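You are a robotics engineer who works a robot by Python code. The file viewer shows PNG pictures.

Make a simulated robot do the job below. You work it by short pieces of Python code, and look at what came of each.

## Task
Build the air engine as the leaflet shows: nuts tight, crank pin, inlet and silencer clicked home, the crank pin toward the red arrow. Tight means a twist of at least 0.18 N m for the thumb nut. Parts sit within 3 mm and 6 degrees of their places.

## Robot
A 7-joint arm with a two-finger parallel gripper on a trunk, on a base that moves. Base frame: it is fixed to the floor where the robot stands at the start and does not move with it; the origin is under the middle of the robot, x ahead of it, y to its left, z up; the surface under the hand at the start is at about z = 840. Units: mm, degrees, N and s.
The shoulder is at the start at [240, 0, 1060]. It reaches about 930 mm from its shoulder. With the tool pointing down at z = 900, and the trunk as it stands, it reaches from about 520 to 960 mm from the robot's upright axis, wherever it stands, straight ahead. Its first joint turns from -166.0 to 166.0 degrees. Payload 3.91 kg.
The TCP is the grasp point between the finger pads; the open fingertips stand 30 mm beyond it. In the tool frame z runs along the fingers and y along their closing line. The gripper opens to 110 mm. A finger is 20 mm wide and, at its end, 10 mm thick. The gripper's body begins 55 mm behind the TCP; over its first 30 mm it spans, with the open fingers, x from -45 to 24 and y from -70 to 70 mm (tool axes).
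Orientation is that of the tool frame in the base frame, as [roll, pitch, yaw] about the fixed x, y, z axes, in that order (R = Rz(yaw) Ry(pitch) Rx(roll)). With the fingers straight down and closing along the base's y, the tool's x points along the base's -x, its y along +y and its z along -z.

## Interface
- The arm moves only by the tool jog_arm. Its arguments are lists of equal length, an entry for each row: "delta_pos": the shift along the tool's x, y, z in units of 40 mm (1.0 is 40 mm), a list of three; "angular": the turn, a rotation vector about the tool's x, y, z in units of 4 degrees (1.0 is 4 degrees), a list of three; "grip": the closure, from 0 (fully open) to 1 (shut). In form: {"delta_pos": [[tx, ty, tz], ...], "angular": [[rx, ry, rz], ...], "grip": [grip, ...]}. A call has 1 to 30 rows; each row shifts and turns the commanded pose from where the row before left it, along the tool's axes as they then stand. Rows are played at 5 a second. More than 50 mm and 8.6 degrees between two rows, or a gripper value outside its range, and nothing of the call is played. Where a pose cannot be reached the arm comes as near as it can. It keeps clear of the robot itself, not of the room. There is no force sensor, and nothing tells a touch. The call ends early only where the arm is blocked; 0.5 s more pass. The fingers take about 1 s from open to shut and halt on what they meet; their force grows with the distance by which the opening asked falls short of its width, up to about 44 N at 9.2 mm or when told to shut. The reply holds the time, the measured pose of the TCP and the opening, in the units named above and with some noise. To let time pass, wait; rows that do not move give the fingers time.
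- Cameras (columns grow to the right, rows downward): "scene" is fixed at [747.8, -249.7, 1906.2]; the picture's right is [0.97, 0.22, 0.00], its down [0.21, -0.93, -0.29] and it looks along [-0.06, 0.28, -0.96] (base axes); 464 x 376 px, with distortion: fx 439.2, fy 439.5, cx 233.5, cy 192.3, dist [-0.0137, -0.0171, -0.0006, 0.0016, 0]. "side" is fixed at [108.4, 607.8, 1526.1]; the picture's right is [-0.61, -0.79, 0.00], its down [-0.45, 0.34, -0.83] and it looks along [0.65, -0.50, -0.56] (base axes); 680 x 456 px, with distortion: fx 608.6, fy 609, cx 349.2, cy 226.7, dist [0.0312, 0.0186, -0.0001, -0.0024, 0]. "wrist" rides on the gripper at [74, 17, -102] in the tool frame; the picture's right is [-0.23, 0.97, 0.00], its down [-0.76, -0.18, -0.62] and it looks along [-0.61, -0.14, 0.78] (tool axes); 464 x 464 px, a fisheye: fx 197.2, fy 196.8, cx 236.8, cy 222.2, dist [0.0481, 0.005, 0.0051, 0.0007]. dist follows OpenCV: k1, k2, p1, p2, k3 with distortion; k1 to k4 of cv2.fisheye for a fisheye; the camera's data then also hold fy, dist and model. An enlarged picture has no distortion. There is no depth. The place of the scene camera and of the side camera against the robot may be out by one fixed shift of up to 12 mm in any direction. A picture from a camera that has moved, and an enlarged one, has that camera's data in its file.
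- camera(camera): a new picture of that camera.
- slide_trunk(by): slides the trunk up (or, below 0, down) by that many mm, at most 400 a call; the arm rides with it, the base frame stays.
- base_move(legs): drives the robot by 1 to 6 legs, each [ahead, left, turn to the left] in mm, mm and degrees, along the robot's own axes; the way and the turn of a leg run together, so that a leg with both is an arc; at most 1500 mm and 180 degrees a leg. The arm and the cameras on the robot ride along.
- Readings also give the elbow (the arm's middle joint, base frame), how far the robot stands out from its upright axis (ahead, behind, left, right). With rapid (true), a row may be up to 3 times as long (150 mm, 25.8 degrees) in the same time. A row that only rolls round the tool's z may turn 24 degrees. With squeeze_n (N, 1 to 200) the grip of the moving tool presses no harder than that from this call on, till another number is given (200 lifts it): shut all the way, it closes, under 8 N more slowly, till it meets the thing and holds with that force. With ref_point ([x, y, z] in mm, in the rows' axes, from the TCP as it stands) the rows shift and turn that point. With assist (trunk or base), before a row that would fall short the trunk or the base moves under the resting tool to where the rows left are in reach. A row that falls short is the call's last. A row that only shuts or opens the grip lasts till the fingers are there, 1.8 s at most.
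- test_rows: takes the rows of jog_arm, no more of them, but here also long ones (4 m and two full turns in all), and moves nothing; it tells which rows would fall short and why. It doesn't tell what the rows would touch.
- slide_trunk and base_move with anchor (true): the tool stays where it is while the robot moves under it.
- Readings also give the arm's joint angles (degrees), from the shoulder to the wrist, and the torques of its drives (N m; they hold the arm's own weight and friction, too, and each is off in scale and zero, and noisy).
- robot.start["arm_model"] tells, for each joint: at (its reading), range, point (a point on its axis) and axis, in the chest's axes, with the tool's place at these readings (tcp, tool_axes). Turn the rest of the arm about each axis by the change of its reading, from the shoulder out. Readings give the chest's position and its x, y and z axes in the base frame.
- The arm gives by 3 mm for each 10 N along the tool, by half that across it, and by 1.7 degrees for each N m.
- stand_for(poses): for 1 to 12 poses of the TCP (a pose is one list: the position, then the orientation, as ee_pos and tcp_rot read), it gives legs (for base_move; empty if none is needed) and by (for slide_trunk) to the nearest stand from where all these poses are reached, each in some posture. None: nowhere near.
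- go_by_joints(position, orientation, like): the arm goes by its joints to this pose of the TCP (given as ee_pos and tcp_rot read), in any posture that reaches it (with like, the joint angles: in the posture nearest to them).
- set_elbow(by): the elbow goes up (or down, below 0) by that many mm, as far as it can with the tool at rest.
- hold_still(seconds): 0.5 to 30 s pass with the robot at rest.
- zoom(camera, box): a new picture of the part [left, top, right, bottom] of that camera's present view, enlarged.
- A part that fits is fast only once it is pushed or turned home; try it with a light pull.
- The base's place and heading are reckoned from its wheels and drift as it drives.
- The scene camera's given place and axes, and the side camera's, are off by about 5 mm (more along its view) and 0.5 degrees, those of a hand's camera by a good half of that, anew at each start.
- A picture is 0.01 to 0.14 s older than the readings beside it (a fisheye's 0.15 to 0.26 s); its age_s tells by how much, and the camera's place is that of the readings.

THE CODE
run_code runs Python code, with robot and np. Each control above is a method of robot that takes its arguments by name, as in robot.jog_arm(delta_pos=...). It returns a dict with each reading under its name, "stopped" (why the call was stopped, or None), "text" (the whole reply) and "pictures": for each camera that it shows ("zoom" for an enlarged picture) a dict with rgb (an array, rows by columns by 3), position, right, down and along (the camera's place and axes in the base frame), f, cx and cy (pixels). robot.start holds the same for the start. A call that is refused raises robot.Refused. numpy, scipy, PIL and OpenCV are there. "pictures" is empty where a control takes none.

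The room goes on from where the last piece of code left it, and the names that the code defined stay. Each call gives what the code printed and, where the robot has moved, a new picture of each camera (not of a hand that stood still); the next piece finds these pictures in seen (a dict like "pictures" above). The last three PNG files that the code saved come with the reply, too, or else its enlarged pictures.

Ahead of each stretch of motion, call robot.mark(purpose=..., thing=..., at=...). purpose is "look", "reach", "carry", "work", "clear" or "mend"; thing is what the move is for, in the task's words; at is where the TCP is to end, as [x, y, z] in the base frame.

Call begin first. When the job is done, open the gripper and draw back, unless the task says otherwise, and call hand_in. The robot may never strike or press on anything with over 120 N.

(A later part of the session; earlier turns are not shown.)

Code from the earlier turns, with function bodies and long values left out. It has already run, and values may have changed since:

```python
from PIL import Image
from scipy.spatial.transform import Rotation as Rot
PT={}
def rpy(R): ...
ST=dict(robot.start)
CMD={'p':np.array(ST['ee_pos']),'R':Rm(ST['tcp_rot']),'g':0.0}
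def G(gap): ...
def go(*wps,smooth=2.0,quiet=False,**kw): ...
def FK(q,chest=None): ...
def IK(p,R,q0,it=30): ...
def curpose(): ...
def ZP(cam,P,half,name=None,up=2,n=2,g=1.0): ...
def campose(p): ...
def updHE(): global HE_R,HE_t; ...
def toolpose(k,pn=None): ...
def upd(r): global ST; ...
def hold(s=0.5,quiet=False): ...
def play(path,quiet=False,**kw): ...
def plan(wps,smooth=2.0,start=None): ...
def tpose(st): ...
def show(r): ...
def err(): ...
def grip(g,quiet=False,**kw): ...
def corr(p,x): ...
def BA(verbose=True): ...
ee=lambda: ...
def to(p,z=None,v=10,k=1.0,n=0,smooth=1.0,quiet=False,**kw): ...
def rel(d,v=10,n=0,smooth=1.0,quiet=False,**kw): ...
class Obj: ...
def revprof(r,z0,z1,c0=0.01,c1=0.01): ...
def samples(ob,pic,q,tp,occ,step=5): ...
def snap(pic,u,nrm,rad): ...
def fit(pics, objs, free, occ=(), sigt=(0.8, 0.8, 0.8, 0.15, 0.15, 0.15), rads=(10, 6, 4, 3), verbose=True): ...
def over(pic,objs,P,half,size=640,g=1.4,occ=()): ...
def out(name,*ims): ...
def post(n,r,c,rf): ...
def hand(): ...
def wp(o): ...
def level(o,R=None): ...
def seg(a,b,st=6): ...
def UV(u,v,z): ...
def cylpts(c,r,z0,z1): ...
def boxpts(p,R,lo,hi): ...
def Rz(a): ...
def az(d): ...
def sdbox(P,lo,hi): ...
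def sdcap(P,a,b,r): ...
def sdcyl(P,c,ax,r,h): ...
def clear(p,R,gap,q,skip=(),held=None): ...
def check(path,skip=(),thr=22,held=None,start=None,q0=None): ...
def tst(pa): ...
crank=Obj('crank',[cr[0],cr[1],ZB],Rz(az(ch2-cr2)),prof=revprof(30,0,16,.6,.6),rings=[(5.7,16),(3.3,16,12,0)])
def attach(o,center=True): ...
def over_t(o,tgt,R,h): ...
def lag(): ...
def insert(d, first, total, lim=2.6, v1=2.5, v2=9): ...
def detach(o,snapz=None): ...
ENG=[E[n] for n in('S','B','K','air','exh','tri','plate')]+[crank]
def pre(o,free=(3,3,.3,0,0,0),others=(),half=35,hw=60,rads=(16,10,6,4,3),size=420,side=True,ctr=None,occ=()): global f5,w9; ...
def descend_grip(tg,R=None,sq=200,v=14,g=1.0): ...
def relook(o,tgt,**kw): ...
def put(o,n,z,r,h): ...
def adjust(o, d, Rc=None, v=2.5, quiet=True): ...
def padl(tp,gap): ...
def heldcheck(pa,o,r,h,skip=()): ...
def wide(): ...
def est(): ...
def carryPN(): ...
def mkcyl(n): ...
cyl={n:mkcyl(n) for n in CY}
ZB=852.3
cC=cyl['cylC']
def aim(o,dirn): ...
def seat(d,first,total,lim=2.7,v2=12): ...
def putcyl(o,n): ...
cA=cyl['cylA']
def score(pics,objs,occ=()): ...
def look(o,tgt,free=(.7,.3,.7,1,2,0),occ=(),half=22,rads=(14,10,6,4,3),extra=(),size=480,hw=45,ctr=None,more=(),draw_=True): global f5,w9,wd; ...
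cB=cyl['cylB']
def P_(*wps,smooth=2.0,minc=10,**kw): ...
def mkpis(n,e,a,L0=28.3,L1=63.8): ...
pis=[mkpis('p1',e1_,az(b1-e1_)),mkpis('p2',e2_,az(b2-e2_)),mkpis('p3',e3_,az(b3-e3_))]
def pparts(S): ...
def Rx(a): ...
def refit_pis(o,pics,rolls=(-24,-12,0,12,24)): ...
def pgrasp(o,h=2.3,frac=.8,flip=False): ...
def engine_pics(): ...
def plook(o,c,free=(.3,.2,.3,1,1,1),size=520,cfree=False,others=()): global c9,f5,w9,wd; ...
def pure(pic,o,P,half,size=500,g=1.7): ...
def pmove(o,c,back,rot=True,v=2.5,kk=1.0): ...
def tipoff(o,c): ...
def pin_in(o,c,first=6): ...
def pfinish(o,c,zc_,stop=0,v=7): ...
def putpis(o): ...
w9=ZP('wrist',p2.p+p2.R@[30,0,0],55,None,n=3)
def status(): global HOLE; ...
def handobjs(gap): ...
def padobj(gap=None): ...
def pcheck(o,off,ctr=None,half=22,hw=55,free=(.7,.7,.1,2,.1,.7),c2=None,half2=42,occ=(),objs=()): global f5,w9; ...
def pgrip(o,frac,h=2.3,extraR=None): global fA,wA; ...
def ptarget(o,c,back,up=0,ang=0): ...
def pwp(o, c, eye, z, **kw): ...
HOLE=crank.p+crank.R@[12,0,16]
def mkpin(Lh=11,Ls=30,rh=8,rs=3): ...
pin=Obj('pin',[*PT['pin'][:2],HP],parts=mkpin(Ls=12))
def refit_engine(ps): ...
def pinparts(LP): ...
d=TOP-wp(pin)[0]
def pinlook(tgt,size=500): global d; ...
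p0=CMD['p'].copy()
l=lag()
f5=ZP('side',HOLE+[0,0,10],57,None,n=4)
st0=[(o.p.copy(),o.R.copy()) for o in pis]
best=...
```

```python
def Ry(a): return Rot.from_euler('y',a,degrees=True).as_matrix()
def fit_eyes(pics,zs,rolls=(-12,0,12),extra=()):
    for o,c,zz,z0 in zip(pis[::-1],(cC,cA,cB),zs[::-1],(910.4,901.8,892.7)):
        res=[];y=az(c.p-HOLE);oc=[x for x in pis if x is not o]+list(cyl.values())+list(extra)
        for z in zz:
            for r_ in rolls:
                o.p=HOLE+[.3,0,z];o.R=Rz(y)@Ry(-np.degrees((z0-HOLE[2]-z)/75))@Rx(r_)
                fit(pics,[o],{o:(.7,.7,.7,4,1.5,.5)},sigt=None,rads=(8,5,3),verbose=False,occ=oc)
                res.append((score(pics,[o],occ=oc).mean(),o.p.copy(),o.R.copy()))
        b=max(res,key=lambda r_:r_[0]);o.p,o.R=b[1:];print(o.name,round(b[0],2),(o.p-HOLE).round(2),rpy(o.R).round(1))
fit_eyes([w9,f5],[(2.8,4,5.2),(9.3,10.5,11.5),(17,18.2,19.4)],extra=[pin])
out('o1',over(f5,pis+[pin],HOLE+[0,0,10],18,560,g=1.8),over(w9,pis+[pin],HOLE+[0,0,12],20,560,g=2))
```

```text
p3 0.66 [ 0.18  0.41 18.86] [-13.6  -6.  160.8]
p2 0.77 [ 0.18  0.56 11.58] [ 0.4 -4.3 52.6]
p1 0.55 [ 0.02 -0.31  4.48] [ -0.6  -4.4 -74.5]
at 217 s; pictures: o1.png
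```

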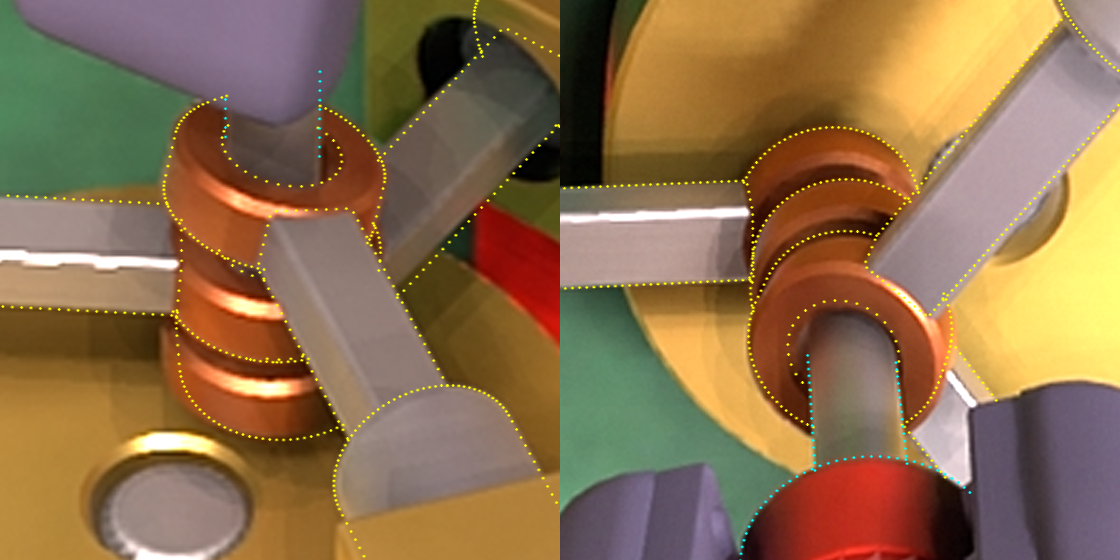

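```python
p0=CMD['p'].copy()
go(dict(p=p0+[-.25,-.5,.3],v=.7),dict(p=p0+[-.25,-.5,-2.0],v=1.2),smooth=1)
def pinlook(tgt,size=460):
    global d,ENG
    hold(quiet=True);E0=ENG;ENG=[o for o in E0 if o not in pis]
    d=look(pin,tgt,free=(.3,.3,.3,.7,.7,0),half=32,hw=50,ctr=HOLE+[0,0,22],size=size,occ=pis,draw_=False);ENG=E0
    print('tip-hole',wp(pin)[0]-HOLE,'tq',ST['joint torques'])
    out('o1',over(f5,[pin,crank],HOLE+[0,0,12],22,size,g=1.8,occ=pis),over(w9,[pin,crank],HOLE+[0,0,15],26,size,g=2,occ=pis))
pinlook(HOLE)
```

```text
t 218.0 pos [609.2 214.9 955.3] err [-0.04 -1.46 -0.29] [ 0.07 -0.08  0.15] cam [-1.6  1.2  0. ] gap 14.1 q [33.5, 102.1, -80.5, 122.2, -81.0, 85.8, -119.9] tq [-0.71, 17.06, 8.94, -0.57, -0.15, 0.16, 0.02] elb [551.4, -166.0, 1138.2] 
pin in hand [ 7.1  -1.12 69.41] world [611.02 217.63 885.75] axis [ 0.01 -0.    1.  ] yaw 14.2 to target [0.15 0.34 0.04] | hand-cmd [ 0.12 -1.36 -0.13] scores [np.float64(0.76), np.float64(0.74), np.float64(0.76)] [0.77 0.77 0.74]
tip-hole [-0.15 -0.34 -0.04] tq [-0.05, 16.81, 9.35, -0.47, -0.09, -0.01, 0.0]
at 219 s; pictures: scene, wrist, side, o1.png
```

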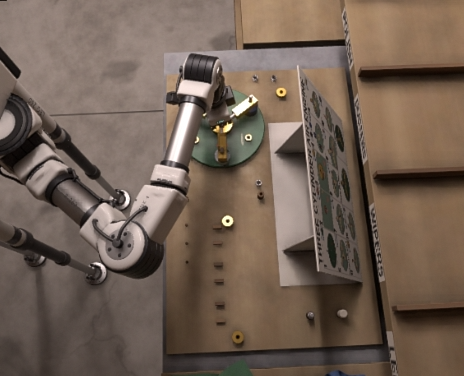

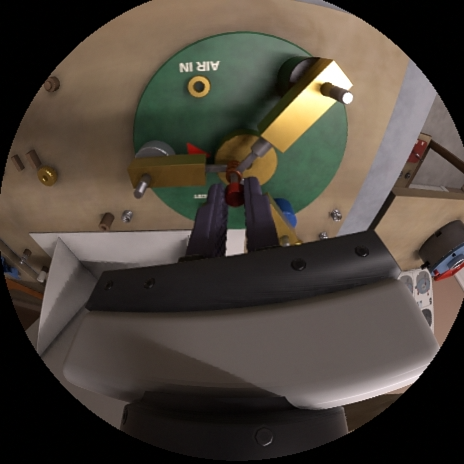

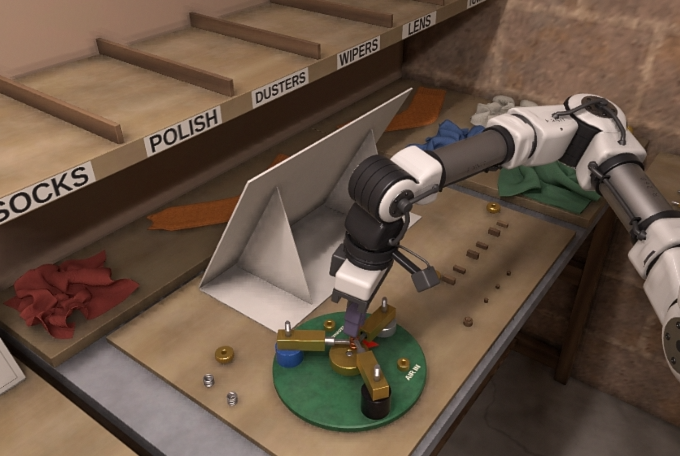

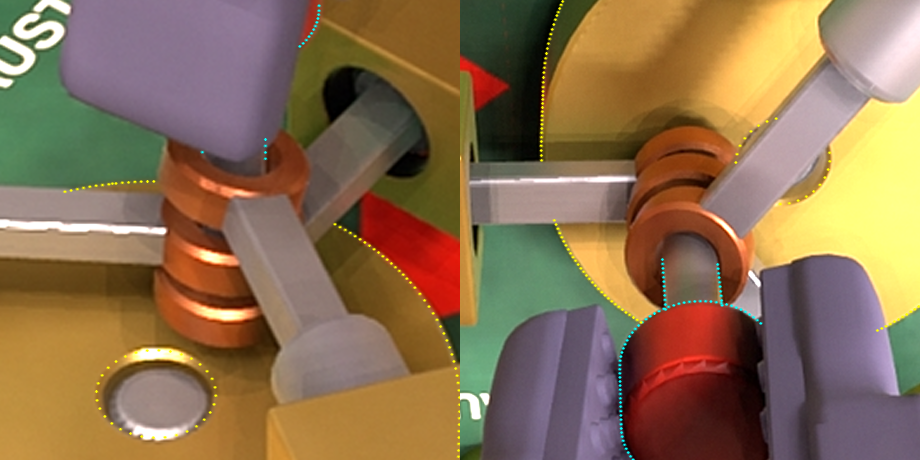

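```python
import inspect
E0=ENG;ENG=[o for o in E0 if o not in pis]
d=look(pin,HOLE,free=(.3,.3,.3,.7,.7,0),half=32,hw=50,ctr=HOLE+[0,0,22],size=460,occ=pis,draw_=False);ENG=E0
print('tip-hole',wp(pin)[0]-HOLE,'tq',ST['joint torques'],lag())
out('o1',over(f5,[],HOLE+[0,0,20],35,600,g=1.8,occ=pis),over(w9,[],HOLE+[0,0,20],35,600,g=2,occ=pis))
```

```text
pin in hand [ 7.16 -1.07 69.45] world [610.95 217.64 885.68] axis [ 0.01 -0.    1.  ] yaw 14.2 to target [0.22 0.34 0.12] | hand-cmd [ 0.15 -1.35 -0.15] scores [np.float64(0.76), np.float64(0.74), np.float64(0.76)] [0.77 0.77 0.74]
tip-hole [-0.22 -0.34 -0.12] tq [-0.05, 16.81, 9.35, -0.47, -0.09, -0.01, 0.0] [-1.56 -0.84 -0.39]
at 219 s; pictures: o1.png
```

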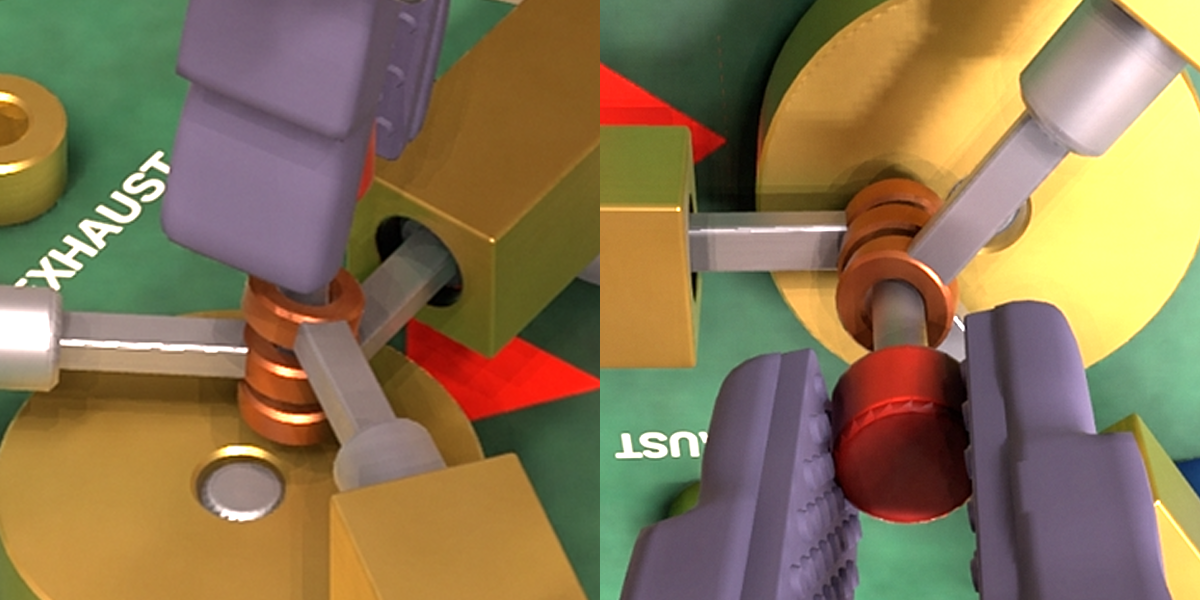

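```python
robot.mark(purpose='work',thing='crank pin',at=(CMD['p']+[.2,.3,-13]).round(1).tolist())
go(dict(p=CMD['p']+[.2,.35,-1],v=1),dict(p=CMD['p']+[.2,.35,-5],v=2),smooth=1)
print(lag(),ST['joint torques'])
pinlook(HOLE)
```

```text
t 219.7 pos [608.7 214.8 952.1] err [-0.74 -1.91  1.51] [ 0.04 -0.22  0.13] cam [-0.3  0.8  0.6] gap 14.1 q [33.5, 102.0, -80.9, 122.4, -81.4, 85.5, -119.7] tq [0.17, 14.93, 7.12, -0.14, -0.12, 0.0, -0.01] elb [556.0, -164.0, 1139.1] 
[-1.24 -1.75  2.  ] [0.17, 14.93, 7.12, -0.14, -0.12, 0.0, -0.01]
pin in hand [ 7.18 -1.08 69.43] world [610.99 217.59 882.18] axis [ 0.01 -0.    1.  ] yaw 14.2 to target [0.19 0.38 3.62] | hand-cmd [-0.06 -1.78  1.33] scores [np.float64(0.75), np.float64(0.72), np.float64(0.72)] [0.76 0.75 0.74]
tip-hole [-0.19 -0.38 -3.62] tq [0.01, 15.57, 8.14, -0.38, 0.01, 0.07, -0.05]
at 220 s; pictures: scene, wrist, side, o1.png
```

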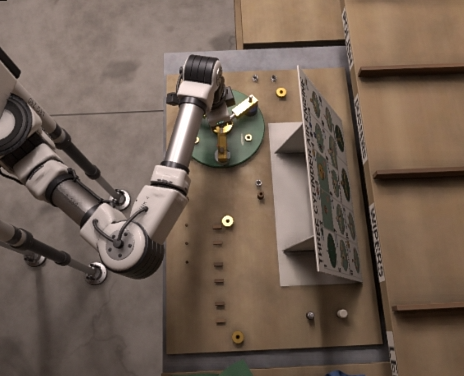

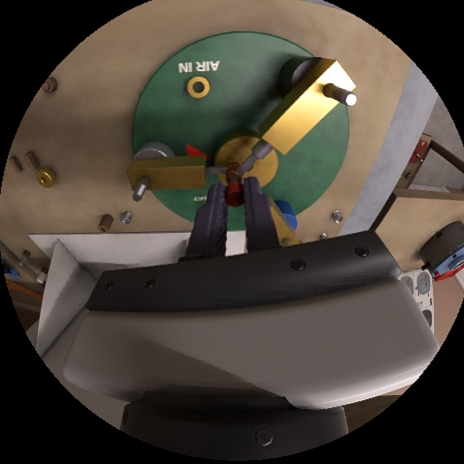

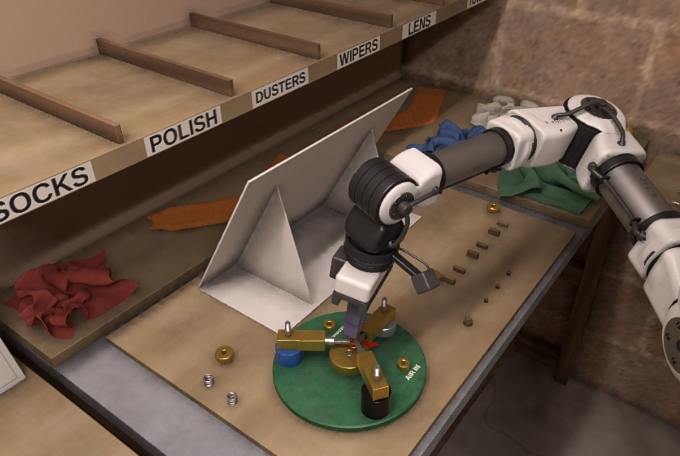

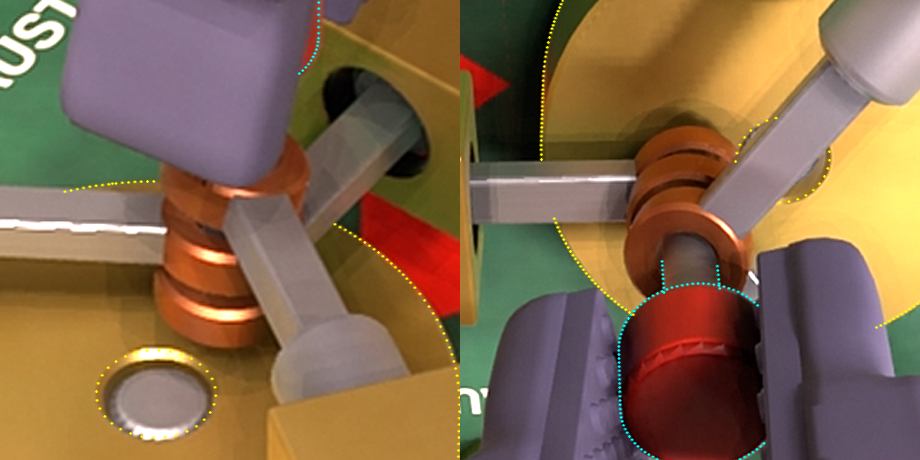

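```python
go(dict(p=CMD['p']+[0,0,-8],v=2.5),smooth=1)
print(lag(),ST['joint torques'])
pinlook(HOLE)
```

```text
t 221.6 pos [607.1 215.3 946.4] err [-2.34 -1.41  3.81] [ 0.   -0.36  0.12] cam [0.5 1.7 0.3] gap 14.1 q [33.5, 101.6, -81.6, 122.7, -82.2, 85.1, -119.5] tq [-0.43, 14.1, 5.0, -0.08, 0.02, -0.05, -0.05] elb [551.4, -164.6, 1139.6] 
[-2.34 -0.57  4.07] [-0.43, 14.1, 5.0, -0.08, 0.02, -0.05, -0.05]
pin in hand [ 7.2  -1.11 69.41] world [611.01 217.62 877.13] axis [ 0.01 -0.    1.  ] yaw 14.2 to target [0.17 0.36 8.66] | hand-cmd [-0.23 -1.74  4.26] scores [np.float64(0.73), np.float64(0.71), np.float64(0.71)] [0.75 0.74 0.71]
tip-hole [-0.17 -0.36 -8.66] tq [-0.56, 14.26, 5.35, -0.11, 0.06, 0.06, -0.08]
at 222 s; pictures: scene, wrist, side, o1.png
```

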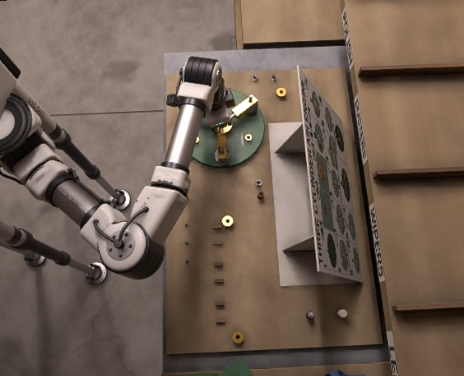

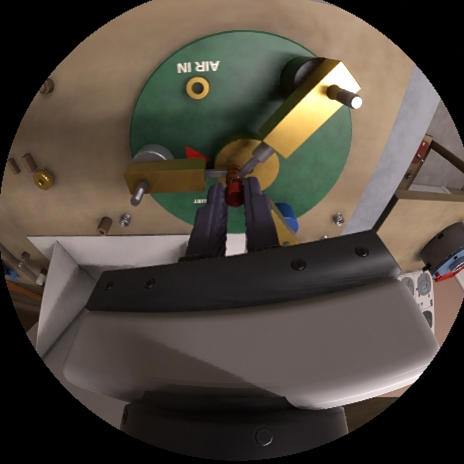

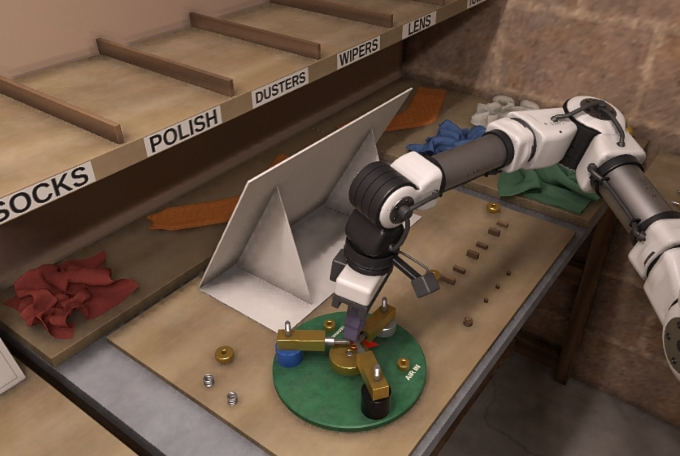

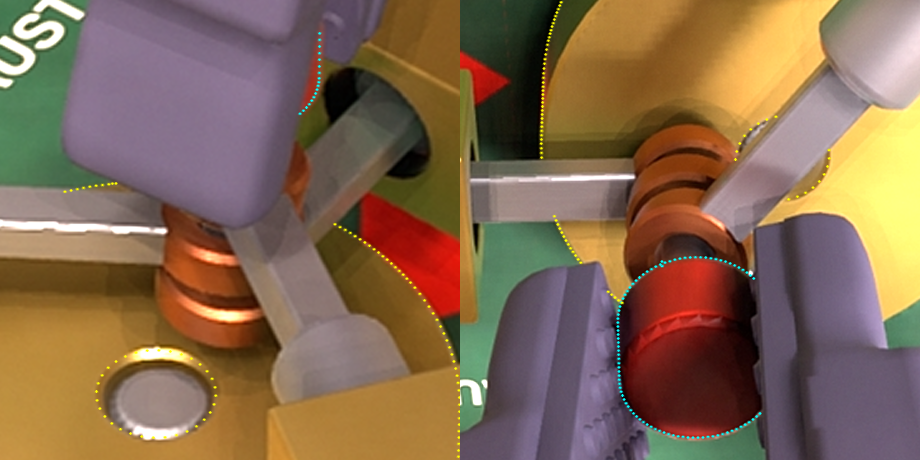

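```python
go(dict(p=CMD['p']+[0,0,-5],v=2.5),smooth=1)
print(lag(),ST['joint torques'])
pinlook(HOLE)
```

```text
t 223.1 pos [608.2 215.6 944.1] err [-1.24 -1.11  6.51] [ 0.1  -0.53  0.02] cam [0.1 0.4 1.7] gap 14.1 q [33.5, 101.5, -81.9, 122.8, -82.6, 84.9, -119.4] tq [-0.26, 12.38, 1.37, 0.55, 0.08, -0.03, 0.03] elb [551.0, -165.0, 1133.5] 
[-1.52 -1.13  7.76] [-0.26, 12.38, 1.37, 0.55, 0.08, -0.03, 0.03]
pin in hand [ 7.19 -1.13 69.45] world [611.19 217.52 875.17] axis [ 0. -0.  1.] yaw 14.2 to target [-0.01  0.46 10.63] | hand-cmd [-0.54 -1.63  7.33] scores [np.float64(0.7), np.float64(0.7), np.float64(0.72)] [0.76 0.66 0.73]
tip-hole [  0.01  -0.46 -10.63] tq [-0.61, 12.63, 2.02, 0.18, 0.21, 0.07, -0.05]
at 224 s; pictures: scene, wrist, side, o1.png
```

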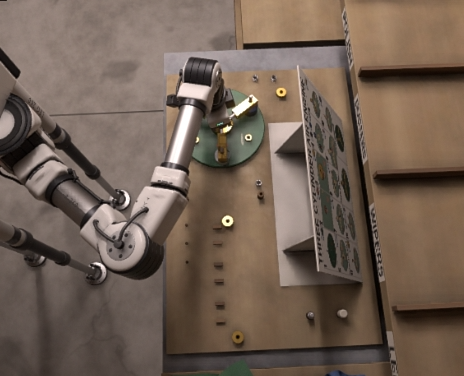

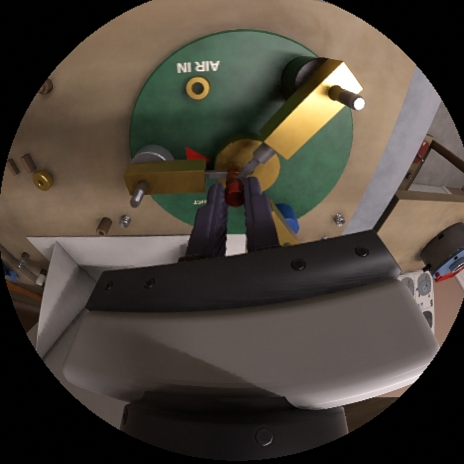

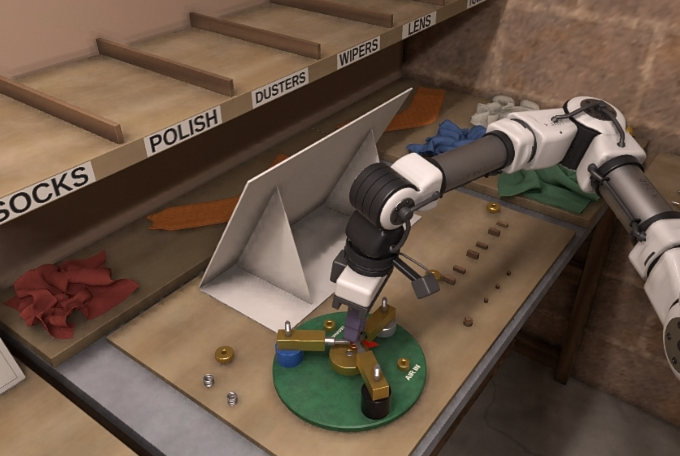

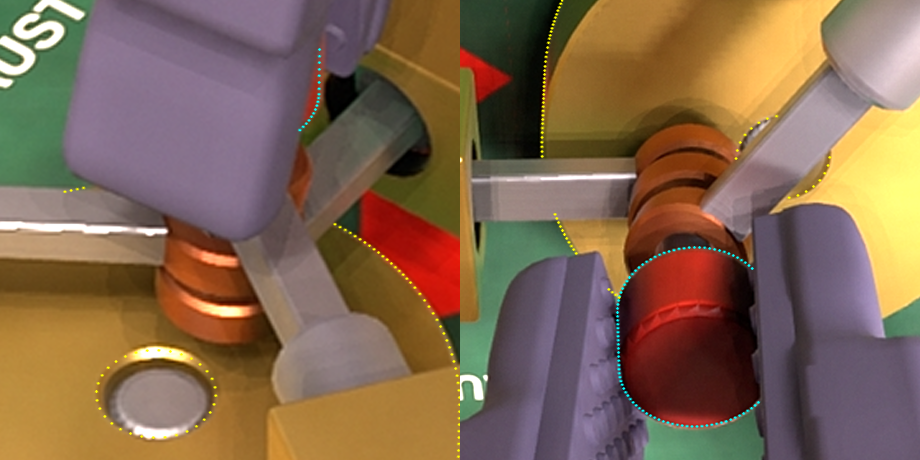

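```python
wA,fA=w9,f5
go(dict(p=CMD['p']+[0,0,-4],v=2.5),smooth=1)
print(lag(),ST['joint torques'])
pinlook(HOLE)
out('o2',over(wA,[],HOLE+[0,0,20],40,500,g=2),over(w9,[],HOLE+[0,0,20],40,500,g=2))
```

```text
t 224.3 pos [608.7 215.4 943.8] err [-0.74 -1.31 10.21] [ 0.1  -0.53  0.02] cam [0.1 0.4 1.6] gap 14.1 q [33.5, 101.4, -82.0, 122.7, -82.7, 84.8, -119.6] tq [-0.42, 10.38, -1.12, 0.74, 0.08, -0.04, -0.02] elb [551.0, -165.0, 1133.5] 
[-1.   -1.31 11.42] [-0.42, 10.38, -1.12, 0.74, 0.08, -0.04, -0.02]
pin in hand [ 7.17 -1.14 69.15] world [611.81 217.41 875.05] axis [-0. -0.  1.] yaw 14.2 to target [-0.63  0.56 10.74] | hand-cmd [-0.05 -1.84 10.9 ] scores [np.float64(0.71), np.float64(0.71), np.float64(0.48)] [0.76 0.68 0.69]
tip-hole [  0.63  -0.56 -10.74] tq [-1.02, 11.7, -1.27, 1.15, 0.31, -0.12, 0.03]
at 225 s; pictures: scene, wrist, side, o1.png, o2.png
```

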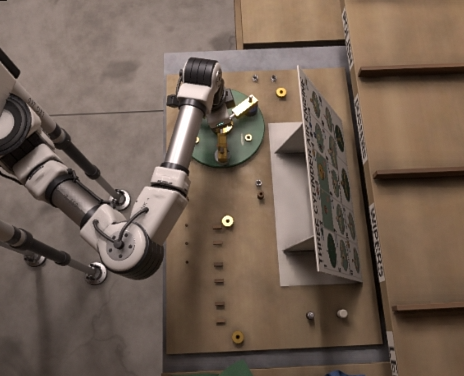

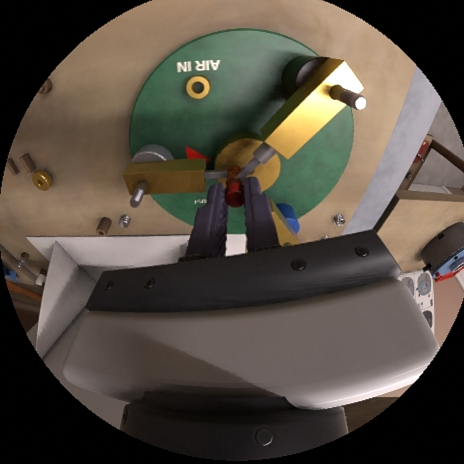

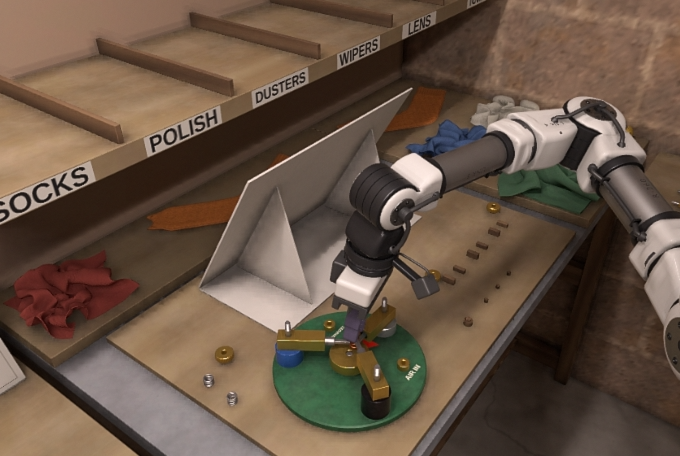

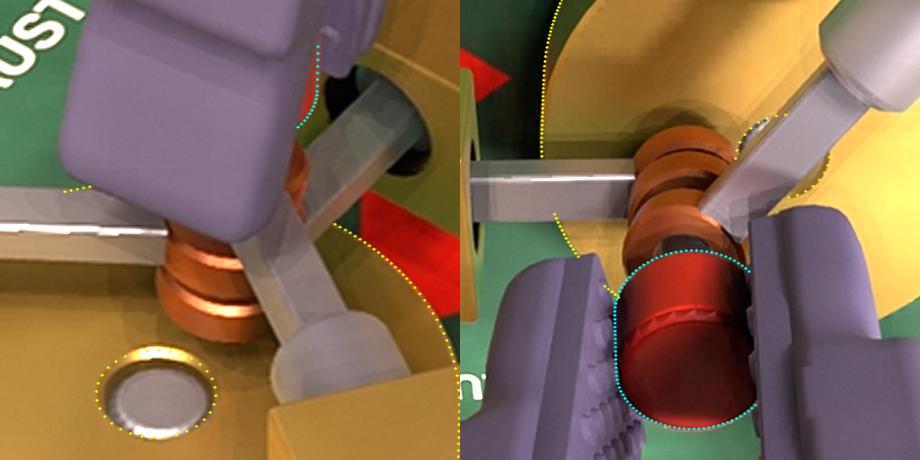

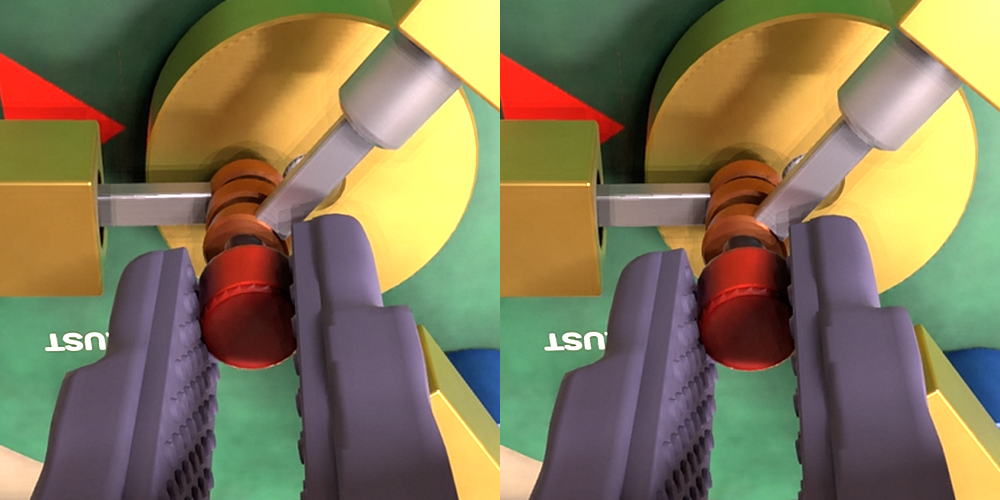

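```python
wB,fB=w9,f5
go(dict(p=CMD['p']+[0,0,14],v=5),smooth=1)
print(lag(),ST['joint torques'])
pinlook(HOLE)
out('o2',over(fB,[crank],HOLE+[0,0,5],45,560,g=1.5),over(f5,[crank],HOLE+[0,0,5],45,560,g=1.5))
```

```text
t 226.0 pos [609.4 216.2 943.8] err [-0.04 -0.51 -3.79] [-0.2  -0.01  0.12] cam [1.1 0.9 2.6] gap 14.1 q [33.2, 101.7, -81.9, 122.4, -82.1, 85.2, -119.6] tq [-0.69, 18.09, 11.71, -1.12, -0.17, -0.34, -0.07] elb [553.9, -160.0, 1136.5] 
[ 0.44 -0.34 -1.94] [-0.69, 18.09, 11.71, -1.12, -0.17, -0.34, -0.07]
pin in hand [ 7.11 -1.16 69.1 ] world [611.84 217.49 876.04] axis [0.02 0.   1.  ] yaw 14.3 to target [-0.67  0.49  9.76] | hand-cmd [ 0.82 -1.42 -2.14] scores [np.float64(0.4), np.float64(0.72), np.float64(0.71)] [0.75 0.72 0.68]
tip-hole [ 0.67 -0.49 -9.76] tq [-0.5, 17.9, 12.12, -0.88, -0.23, -0.53, -0.03]
at 227 s; pictures: scene, wrist, side, o1.png, o2.png
```

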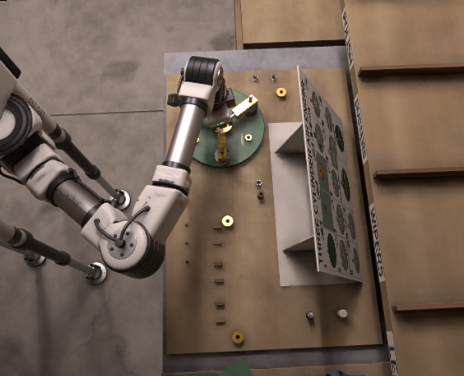

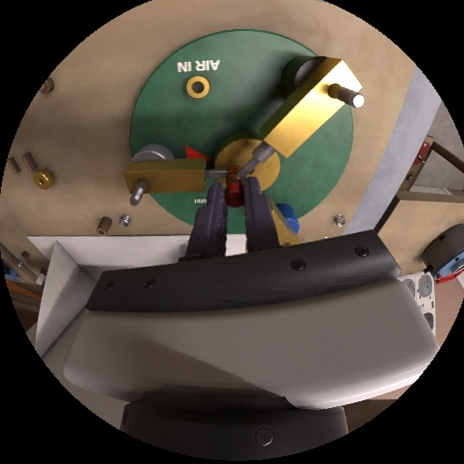

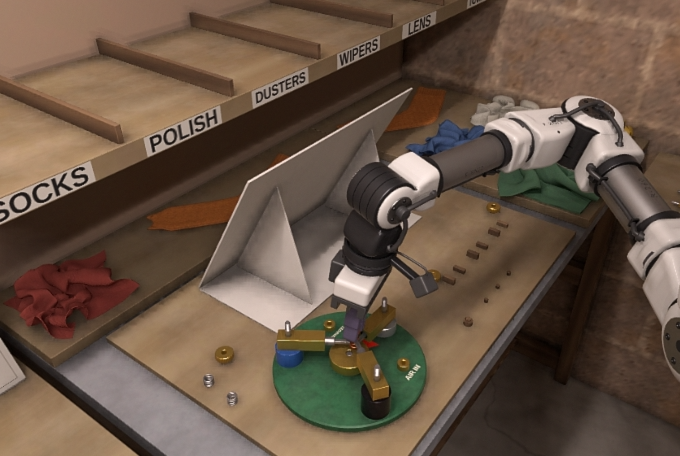

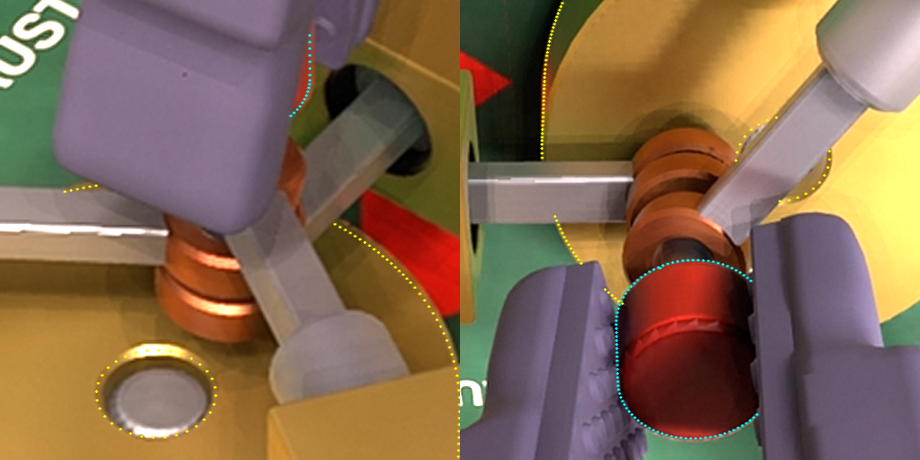

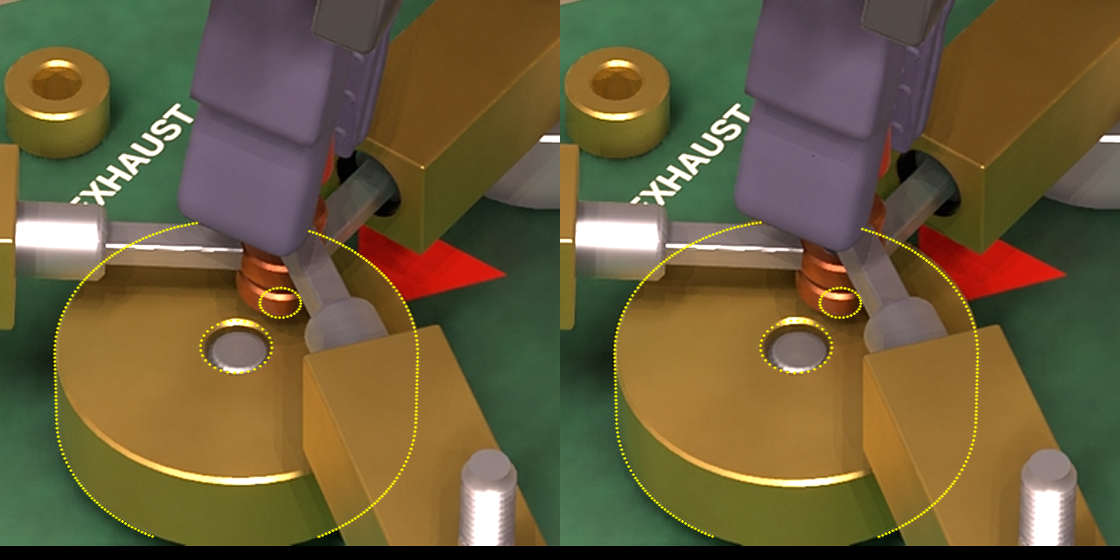

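```python
wC,fC=w9,f5
go(dict(p=CMD['p']+[0,0,2],v=2),smooth=1)
print(lag(),ST['joint torques'])
pinlook(HOLE)
import copy
for w_,f_ in ((wB,fB),(wC,fC),(w9,f5)):
    c2=copy.deepcopy(crank);f2=dict(f_);f2['hand']=False
    fit([f2],[c2],{c2:(.05,.05,3,1,1,0)},sigt=None,rads=(12,8,5,3),verbose=False,occ=list(cyl.values())+pis)
    print(c2.p-crank.p,rpy(c2.R))
out('o2',over(fB,[crank],HOLE+[0,0,5],45,560,g=1.5),over(f5,[crank],HOLE+[0,0,5],45,560,g=1.5))
```

```text
t 227.4 pos [610.3 215.7 947. ] err [ 0.86 -1.01 -2.59] [-0.41 -0.24 -0.02] cam [-1.8  0.6  0.7] gap 14.1 q [33.1, 102.0, -81.7, 122.5, -81.9, 85.4, -119.4] tq [-1.1, 17.69, 12.11, -1.04, -0.15, -0.74, -0.09] elb [553.9, -162.0, 1136.4] 
[-0.75 -0.92 -2.02] [-1.1, 17.69, 12.11, -1.04, -0.15, -0.74, -0.09]
pin in hand [ 7.12 -1.14 69.03] world [611.39 217.41 878.06] axis [0.01 0.01 1.  ] yaw 14.2 to target [-0.21  0.57  7.73] | hand-cmd [ 0.22 -1.38 -2.18] scores [np.float64(0.71), np.float64(0.68), np.float64(0.71)] [0.74 0.7  0.68]
tip-hole [ 0.21 -0.57 -7.73] tq [-1.39, 17.4, 12.48, -0.45, -0.14, -0.72, -0.03]
[-0.   -0.    0.19] [  0.28   0.19 -74.  ]
[-0.02 -0.02  0.84] [  0.68  -1.08 -74.01]
[-0.01 -0.01  1.24] [  0.17   1.13 -74.  ]
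at 228 s; pictures: scene, wrist, side, o1.png, o2.png
```

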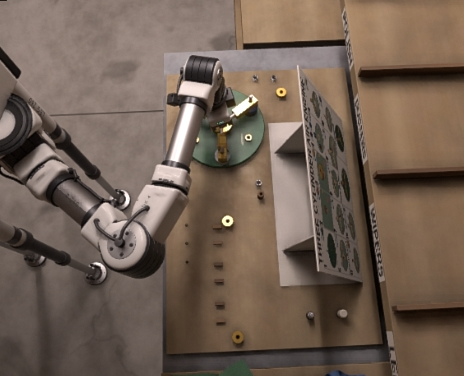

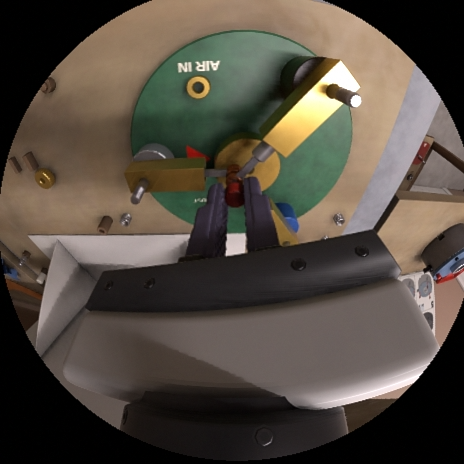

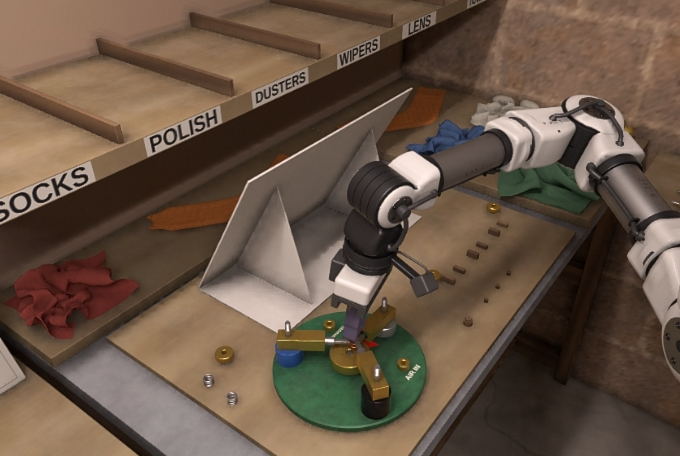

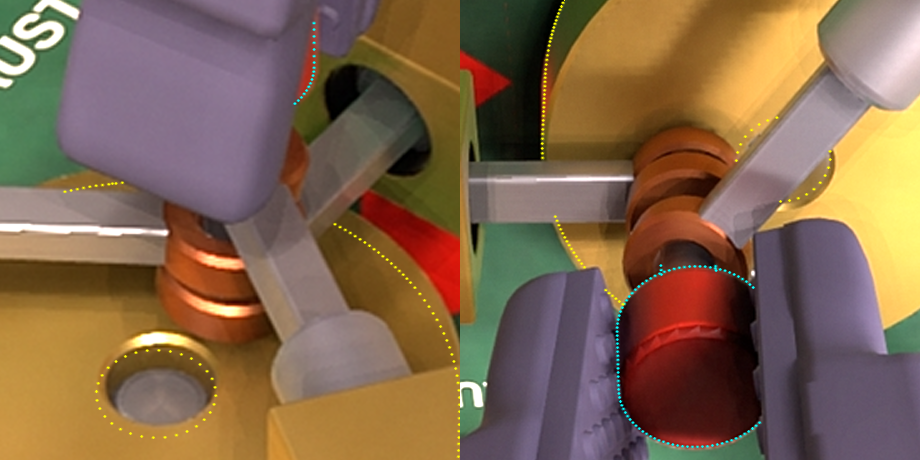

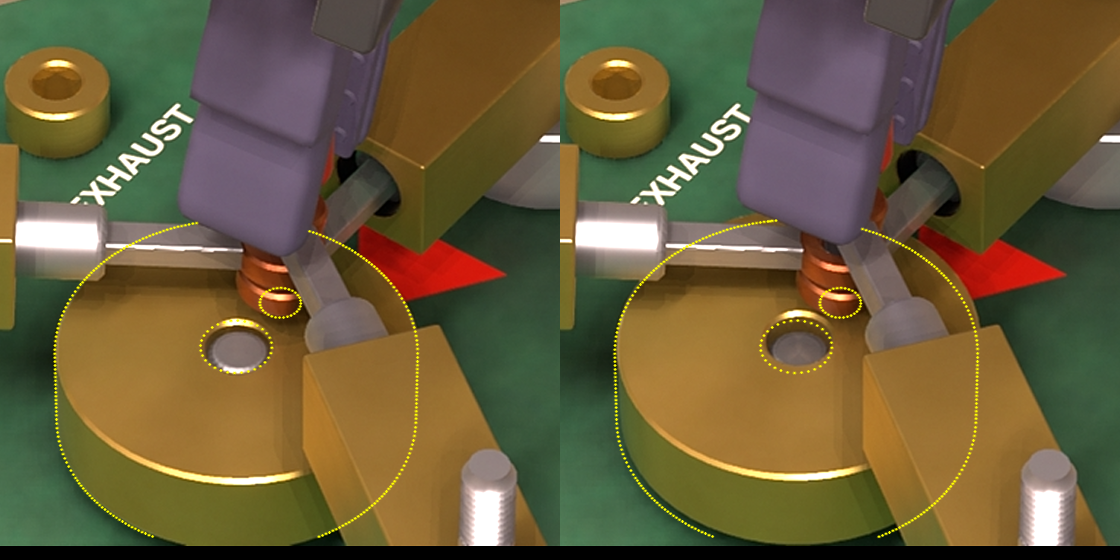

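```python
print(PT)
ims=[];ims2=[]
SP={}
for n in ('spr1','spr2','spr3','nut1','nut2','nut3'):
    a=ZP('side',PT[n]-[0,0,6],57,None,n=3);a['hand']=False
    b=ZP('scene',PT[n]-[0,0,6],39,None,n=3);b['hand']=False
    SP[n]=(a,b)
    ims.append(over(a,[],PT[n]-[0,0,6],22,300,g=1.6));ims2.append(over(b,[],PT[n]-[0,0,6],22,300,g=1.2))
Image.fromarray(np.vstack([np.hstack(ims),np.hstack(ims2)])).save('o1.png')
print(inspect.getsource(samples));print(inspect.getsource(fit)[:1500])
```

```text
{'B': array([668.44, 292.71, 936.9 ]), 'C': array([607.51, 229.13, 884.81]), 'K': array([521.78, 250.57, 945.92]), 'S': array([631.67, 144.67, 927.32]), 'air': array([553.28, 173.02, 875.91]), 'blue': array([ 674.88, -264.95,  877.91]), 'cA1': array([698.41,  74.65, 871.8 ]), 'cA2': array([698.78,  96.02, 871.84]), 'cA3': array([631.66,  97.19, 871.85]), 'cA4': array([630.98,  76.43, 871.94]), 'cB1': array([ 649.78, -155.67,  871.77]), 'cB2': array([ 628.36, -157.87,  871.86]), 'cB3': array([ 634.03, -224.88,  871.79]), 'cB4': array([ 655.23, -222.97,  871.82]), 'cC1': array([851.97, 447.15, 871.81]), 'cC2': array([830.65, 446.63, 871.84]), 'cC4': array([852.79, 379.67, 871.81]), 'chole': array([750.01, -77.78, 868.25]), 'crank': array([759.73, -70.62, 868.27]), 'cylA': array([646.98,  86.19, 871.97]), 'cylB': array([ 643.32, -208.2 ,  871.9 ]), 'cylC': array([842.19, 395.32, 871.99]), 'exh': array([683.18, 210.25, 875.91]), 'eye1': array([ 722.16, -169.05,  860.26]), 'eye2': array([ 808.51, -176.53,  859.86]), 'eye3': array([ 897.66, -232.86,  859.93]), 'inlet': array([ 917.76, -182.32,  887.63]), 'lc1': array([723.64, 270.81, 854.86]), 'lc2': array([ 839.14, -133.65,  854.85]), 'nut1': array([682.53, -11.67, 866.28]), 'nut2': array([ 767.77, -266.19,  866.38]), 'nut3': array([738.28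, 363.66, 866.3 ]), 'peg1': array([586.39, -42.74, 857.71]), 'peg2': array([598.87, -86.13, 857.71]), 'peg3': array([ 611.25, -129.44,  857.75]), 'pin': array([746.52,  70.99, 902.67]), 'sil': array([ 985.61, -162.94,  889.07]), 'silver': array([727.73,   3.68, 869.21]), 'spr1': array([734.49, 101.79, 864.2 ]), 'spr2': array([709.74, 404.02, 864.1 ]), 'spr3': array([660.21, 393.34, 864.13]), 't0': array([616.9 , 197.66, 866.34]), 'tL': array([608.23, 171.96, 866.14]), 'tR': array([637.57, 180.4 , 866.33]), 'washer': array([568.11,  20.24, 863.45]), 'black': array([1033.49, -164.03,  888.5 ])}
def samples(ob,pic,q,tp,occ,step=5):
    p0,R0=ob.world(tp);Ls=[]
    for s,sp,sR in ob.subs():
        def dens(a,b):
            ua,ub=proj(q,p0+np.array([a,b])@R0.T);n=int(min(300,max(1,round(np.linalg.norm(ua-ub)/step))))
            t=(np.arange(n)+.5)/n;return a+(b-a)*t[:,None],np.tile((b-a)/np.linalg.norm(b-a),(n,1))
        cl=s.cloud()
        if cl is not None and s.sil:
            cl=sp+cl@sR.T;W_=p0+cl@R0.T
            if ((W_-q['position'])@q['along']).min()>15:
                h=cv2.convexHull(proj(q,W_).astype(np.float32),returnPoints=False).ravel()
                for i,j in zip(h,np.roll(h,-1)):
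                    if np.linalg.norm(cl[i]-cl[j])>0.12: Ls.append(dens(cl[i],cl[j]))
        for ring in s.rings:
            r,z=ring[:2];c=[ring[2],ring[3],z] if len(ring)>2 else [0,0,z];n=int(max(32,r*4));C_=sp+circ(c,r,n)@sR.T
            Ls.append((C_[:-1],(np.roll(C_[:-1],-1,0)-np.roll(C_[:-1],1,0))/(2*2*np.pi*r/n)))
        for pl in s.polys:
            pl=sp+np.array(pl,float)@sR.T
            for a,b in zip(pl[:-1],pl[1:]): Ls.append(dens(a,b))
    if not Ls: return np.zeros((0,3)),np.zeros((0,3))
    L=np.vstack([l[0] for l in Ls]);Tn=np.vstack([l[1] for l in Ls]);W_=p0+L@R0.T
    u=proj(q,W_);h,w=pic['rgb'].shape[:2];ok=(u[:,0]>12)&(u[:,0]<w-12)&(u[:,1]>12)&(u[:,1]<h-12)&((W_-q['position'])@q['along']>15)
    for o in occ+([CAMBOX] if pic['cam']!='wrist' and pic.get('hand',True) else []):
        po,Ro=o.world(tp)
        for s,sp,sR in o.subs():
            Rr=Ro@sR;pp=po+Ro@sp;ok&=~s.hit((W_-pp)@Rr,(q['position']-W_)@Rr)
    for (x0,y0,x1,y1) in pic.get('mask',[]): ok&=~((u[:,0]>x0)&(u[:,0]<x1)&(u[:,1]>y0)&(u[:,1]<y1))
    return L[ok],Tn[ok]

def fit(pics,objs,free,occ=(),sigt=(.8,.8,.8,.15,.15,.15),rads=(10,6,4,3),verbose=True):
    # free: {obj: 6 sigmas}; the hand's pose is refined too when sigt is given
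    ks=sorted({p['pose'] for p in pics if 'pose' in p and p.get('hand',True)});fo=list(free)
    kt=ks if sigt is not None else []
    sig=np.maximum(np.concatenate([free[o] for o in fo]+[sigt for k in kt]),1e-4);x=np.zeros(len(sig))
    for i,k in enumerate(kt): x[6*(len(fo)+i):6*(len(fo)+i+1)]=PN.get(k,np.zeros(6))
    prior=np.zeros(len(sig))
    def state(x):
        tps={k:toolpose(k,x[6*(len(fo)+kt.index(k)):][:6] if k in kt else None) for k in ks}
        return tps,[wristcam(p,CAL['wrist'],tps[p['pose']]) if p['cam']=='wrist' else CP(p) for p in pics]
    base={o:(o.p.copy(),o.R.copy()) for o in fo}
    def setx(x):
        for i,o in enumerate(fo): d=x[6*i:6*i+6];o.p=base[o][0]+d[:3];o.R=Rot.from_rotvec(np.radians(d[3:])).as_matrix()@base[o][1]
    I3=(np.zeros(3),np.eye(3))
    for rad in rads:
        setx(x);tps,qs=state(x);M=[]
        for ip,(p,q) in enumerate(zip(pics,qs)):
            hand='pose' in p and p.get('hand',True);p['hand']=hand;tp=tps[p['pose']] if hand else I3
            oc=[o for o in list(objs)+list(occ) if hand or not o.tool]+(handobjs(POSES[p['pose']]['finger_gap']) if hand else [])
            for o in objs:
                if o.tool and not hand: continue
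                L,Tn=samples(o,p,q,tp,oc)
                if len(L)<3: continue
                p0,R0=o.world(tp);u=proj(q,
at 228 s; pictures: o1.png
```

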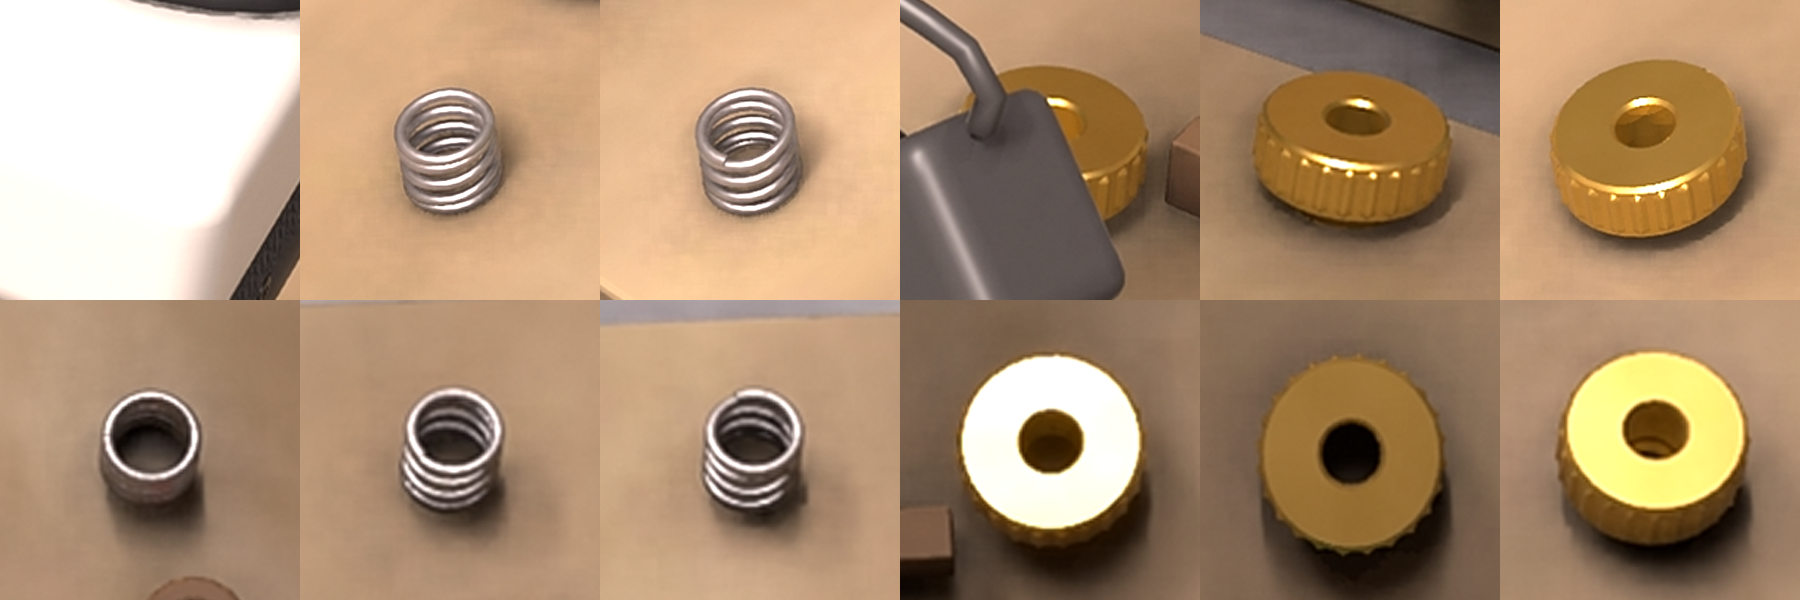

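```python
def mkspr(n,p,r=7.3,h=13,w=1.6): return Obj(n,[p[0],p[1],ZB],prof=revprof(r,0,h,.5,.5),rings=[(r-w,h-.7)])
def mknut(n,p,r=14,h=14,hb=4): return Obj(n,[p[0],p[1],ZB],prof=revprof(r,hb,h,.7,.7),rings=[(4.7,h)])
for r in (7.0,7.25,7.5):
    for h in (12,13,14):
        sc=[]
        for n in ('spr2','spr3'):
            o=mkspr(n,PT[n],r,h);fit(list(SP[n]),[o],{o:(1,1,.01,0,0,0)},sigt=None,rads=(8,5,3),verbose=False);sc.append(score(list(SP[n]),[o]).mean())
        print(r,h,np.round(sc,2),o.p)
for r in (13.5,14,14.5):
    for h,hb in ((13,3),(14,3),(14,4),(14,5),(15,5)):
        sc=[]
        for n in ('nut2','nut3'):
            o=mknut(n,PT[n],r,h,hb);fit(list(SP[n]),[o],{o:(1,1,.01,0,0,0)},sigt=None,rads=(8,5,3),verbose=False);sc.append(score(list(SP[n]),[o]).mean())
        print(r,h,hb,np.round(sc,2),o.p)
```

```text
7.0 12 [0.56 0.5 ] [660.53 393.19 852.3 ]
7.0 13 [0.46 0.43] [660.65 393.13 852.3 ]
7.0 14 [0.39 0.44] [660.67 393.09 852.3 ]
7.25 12 [0.59 0.61] [659.97 393.64 852.3 ]
7.25 13 [0.49 0.5 ] [659.27 393.93 852.3 ]
7.25 14 [0.4  0.41] [660.99 393.18 852.3 ]
7.5 12 [0.5  0.41] [659.88 393.41 852.3 ]
7.5 13 [0.44 0.36] [660.02 393.34 852.3 ]
7.5 14 [0.39 0.32] [660.03 393.37 852.3 ]
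13.5 13 3 [0.55 0.61] [738.89 363.73 852.3 ]
13.5 14 3 [0.48 0.54] [738.27 363.64 852.3 ]
13.5 14 4 [0.62 0.57] [738.09 363.81 852.3 ]
13.5 14 5 [0.53 0.5 ] [738.05 363.6  852.3 ]
13.5 15 5 [0.35 0.47] [737.13 364.25 852.3 ]
14 13 3 [0.54 0.52] [738.7  363.65 852.3 ]
14 14 3 [0.34 0.51] [738.67 363.58 852.3 ]
14 14 4 [0.38 0.56] [738.48 363.68 852.3 ]
14 14 5 [0.36 0.35] [737.73 363.86 852.3 ]
14 15 5 [0.3  0.38] [738.25 363.59 852.3 ]
14.5 13 3 [0.35 0.36] [737.96 363.45 852.3 ]
14.5 14 3 [0.26 0.33] [737.91 363.37 852.3 ]
14.5 14 4 [0.32 0.36] [738.62 363.12 852.3 ]
14.5 14 5 [0.33 0.4 ] [737.89 363.46 852.3 ]
14.5 15 5 [0.29 0.34] [737.74 363.36 852.3 ]
at 228 s; pictures: none, as the robot has not moved
```

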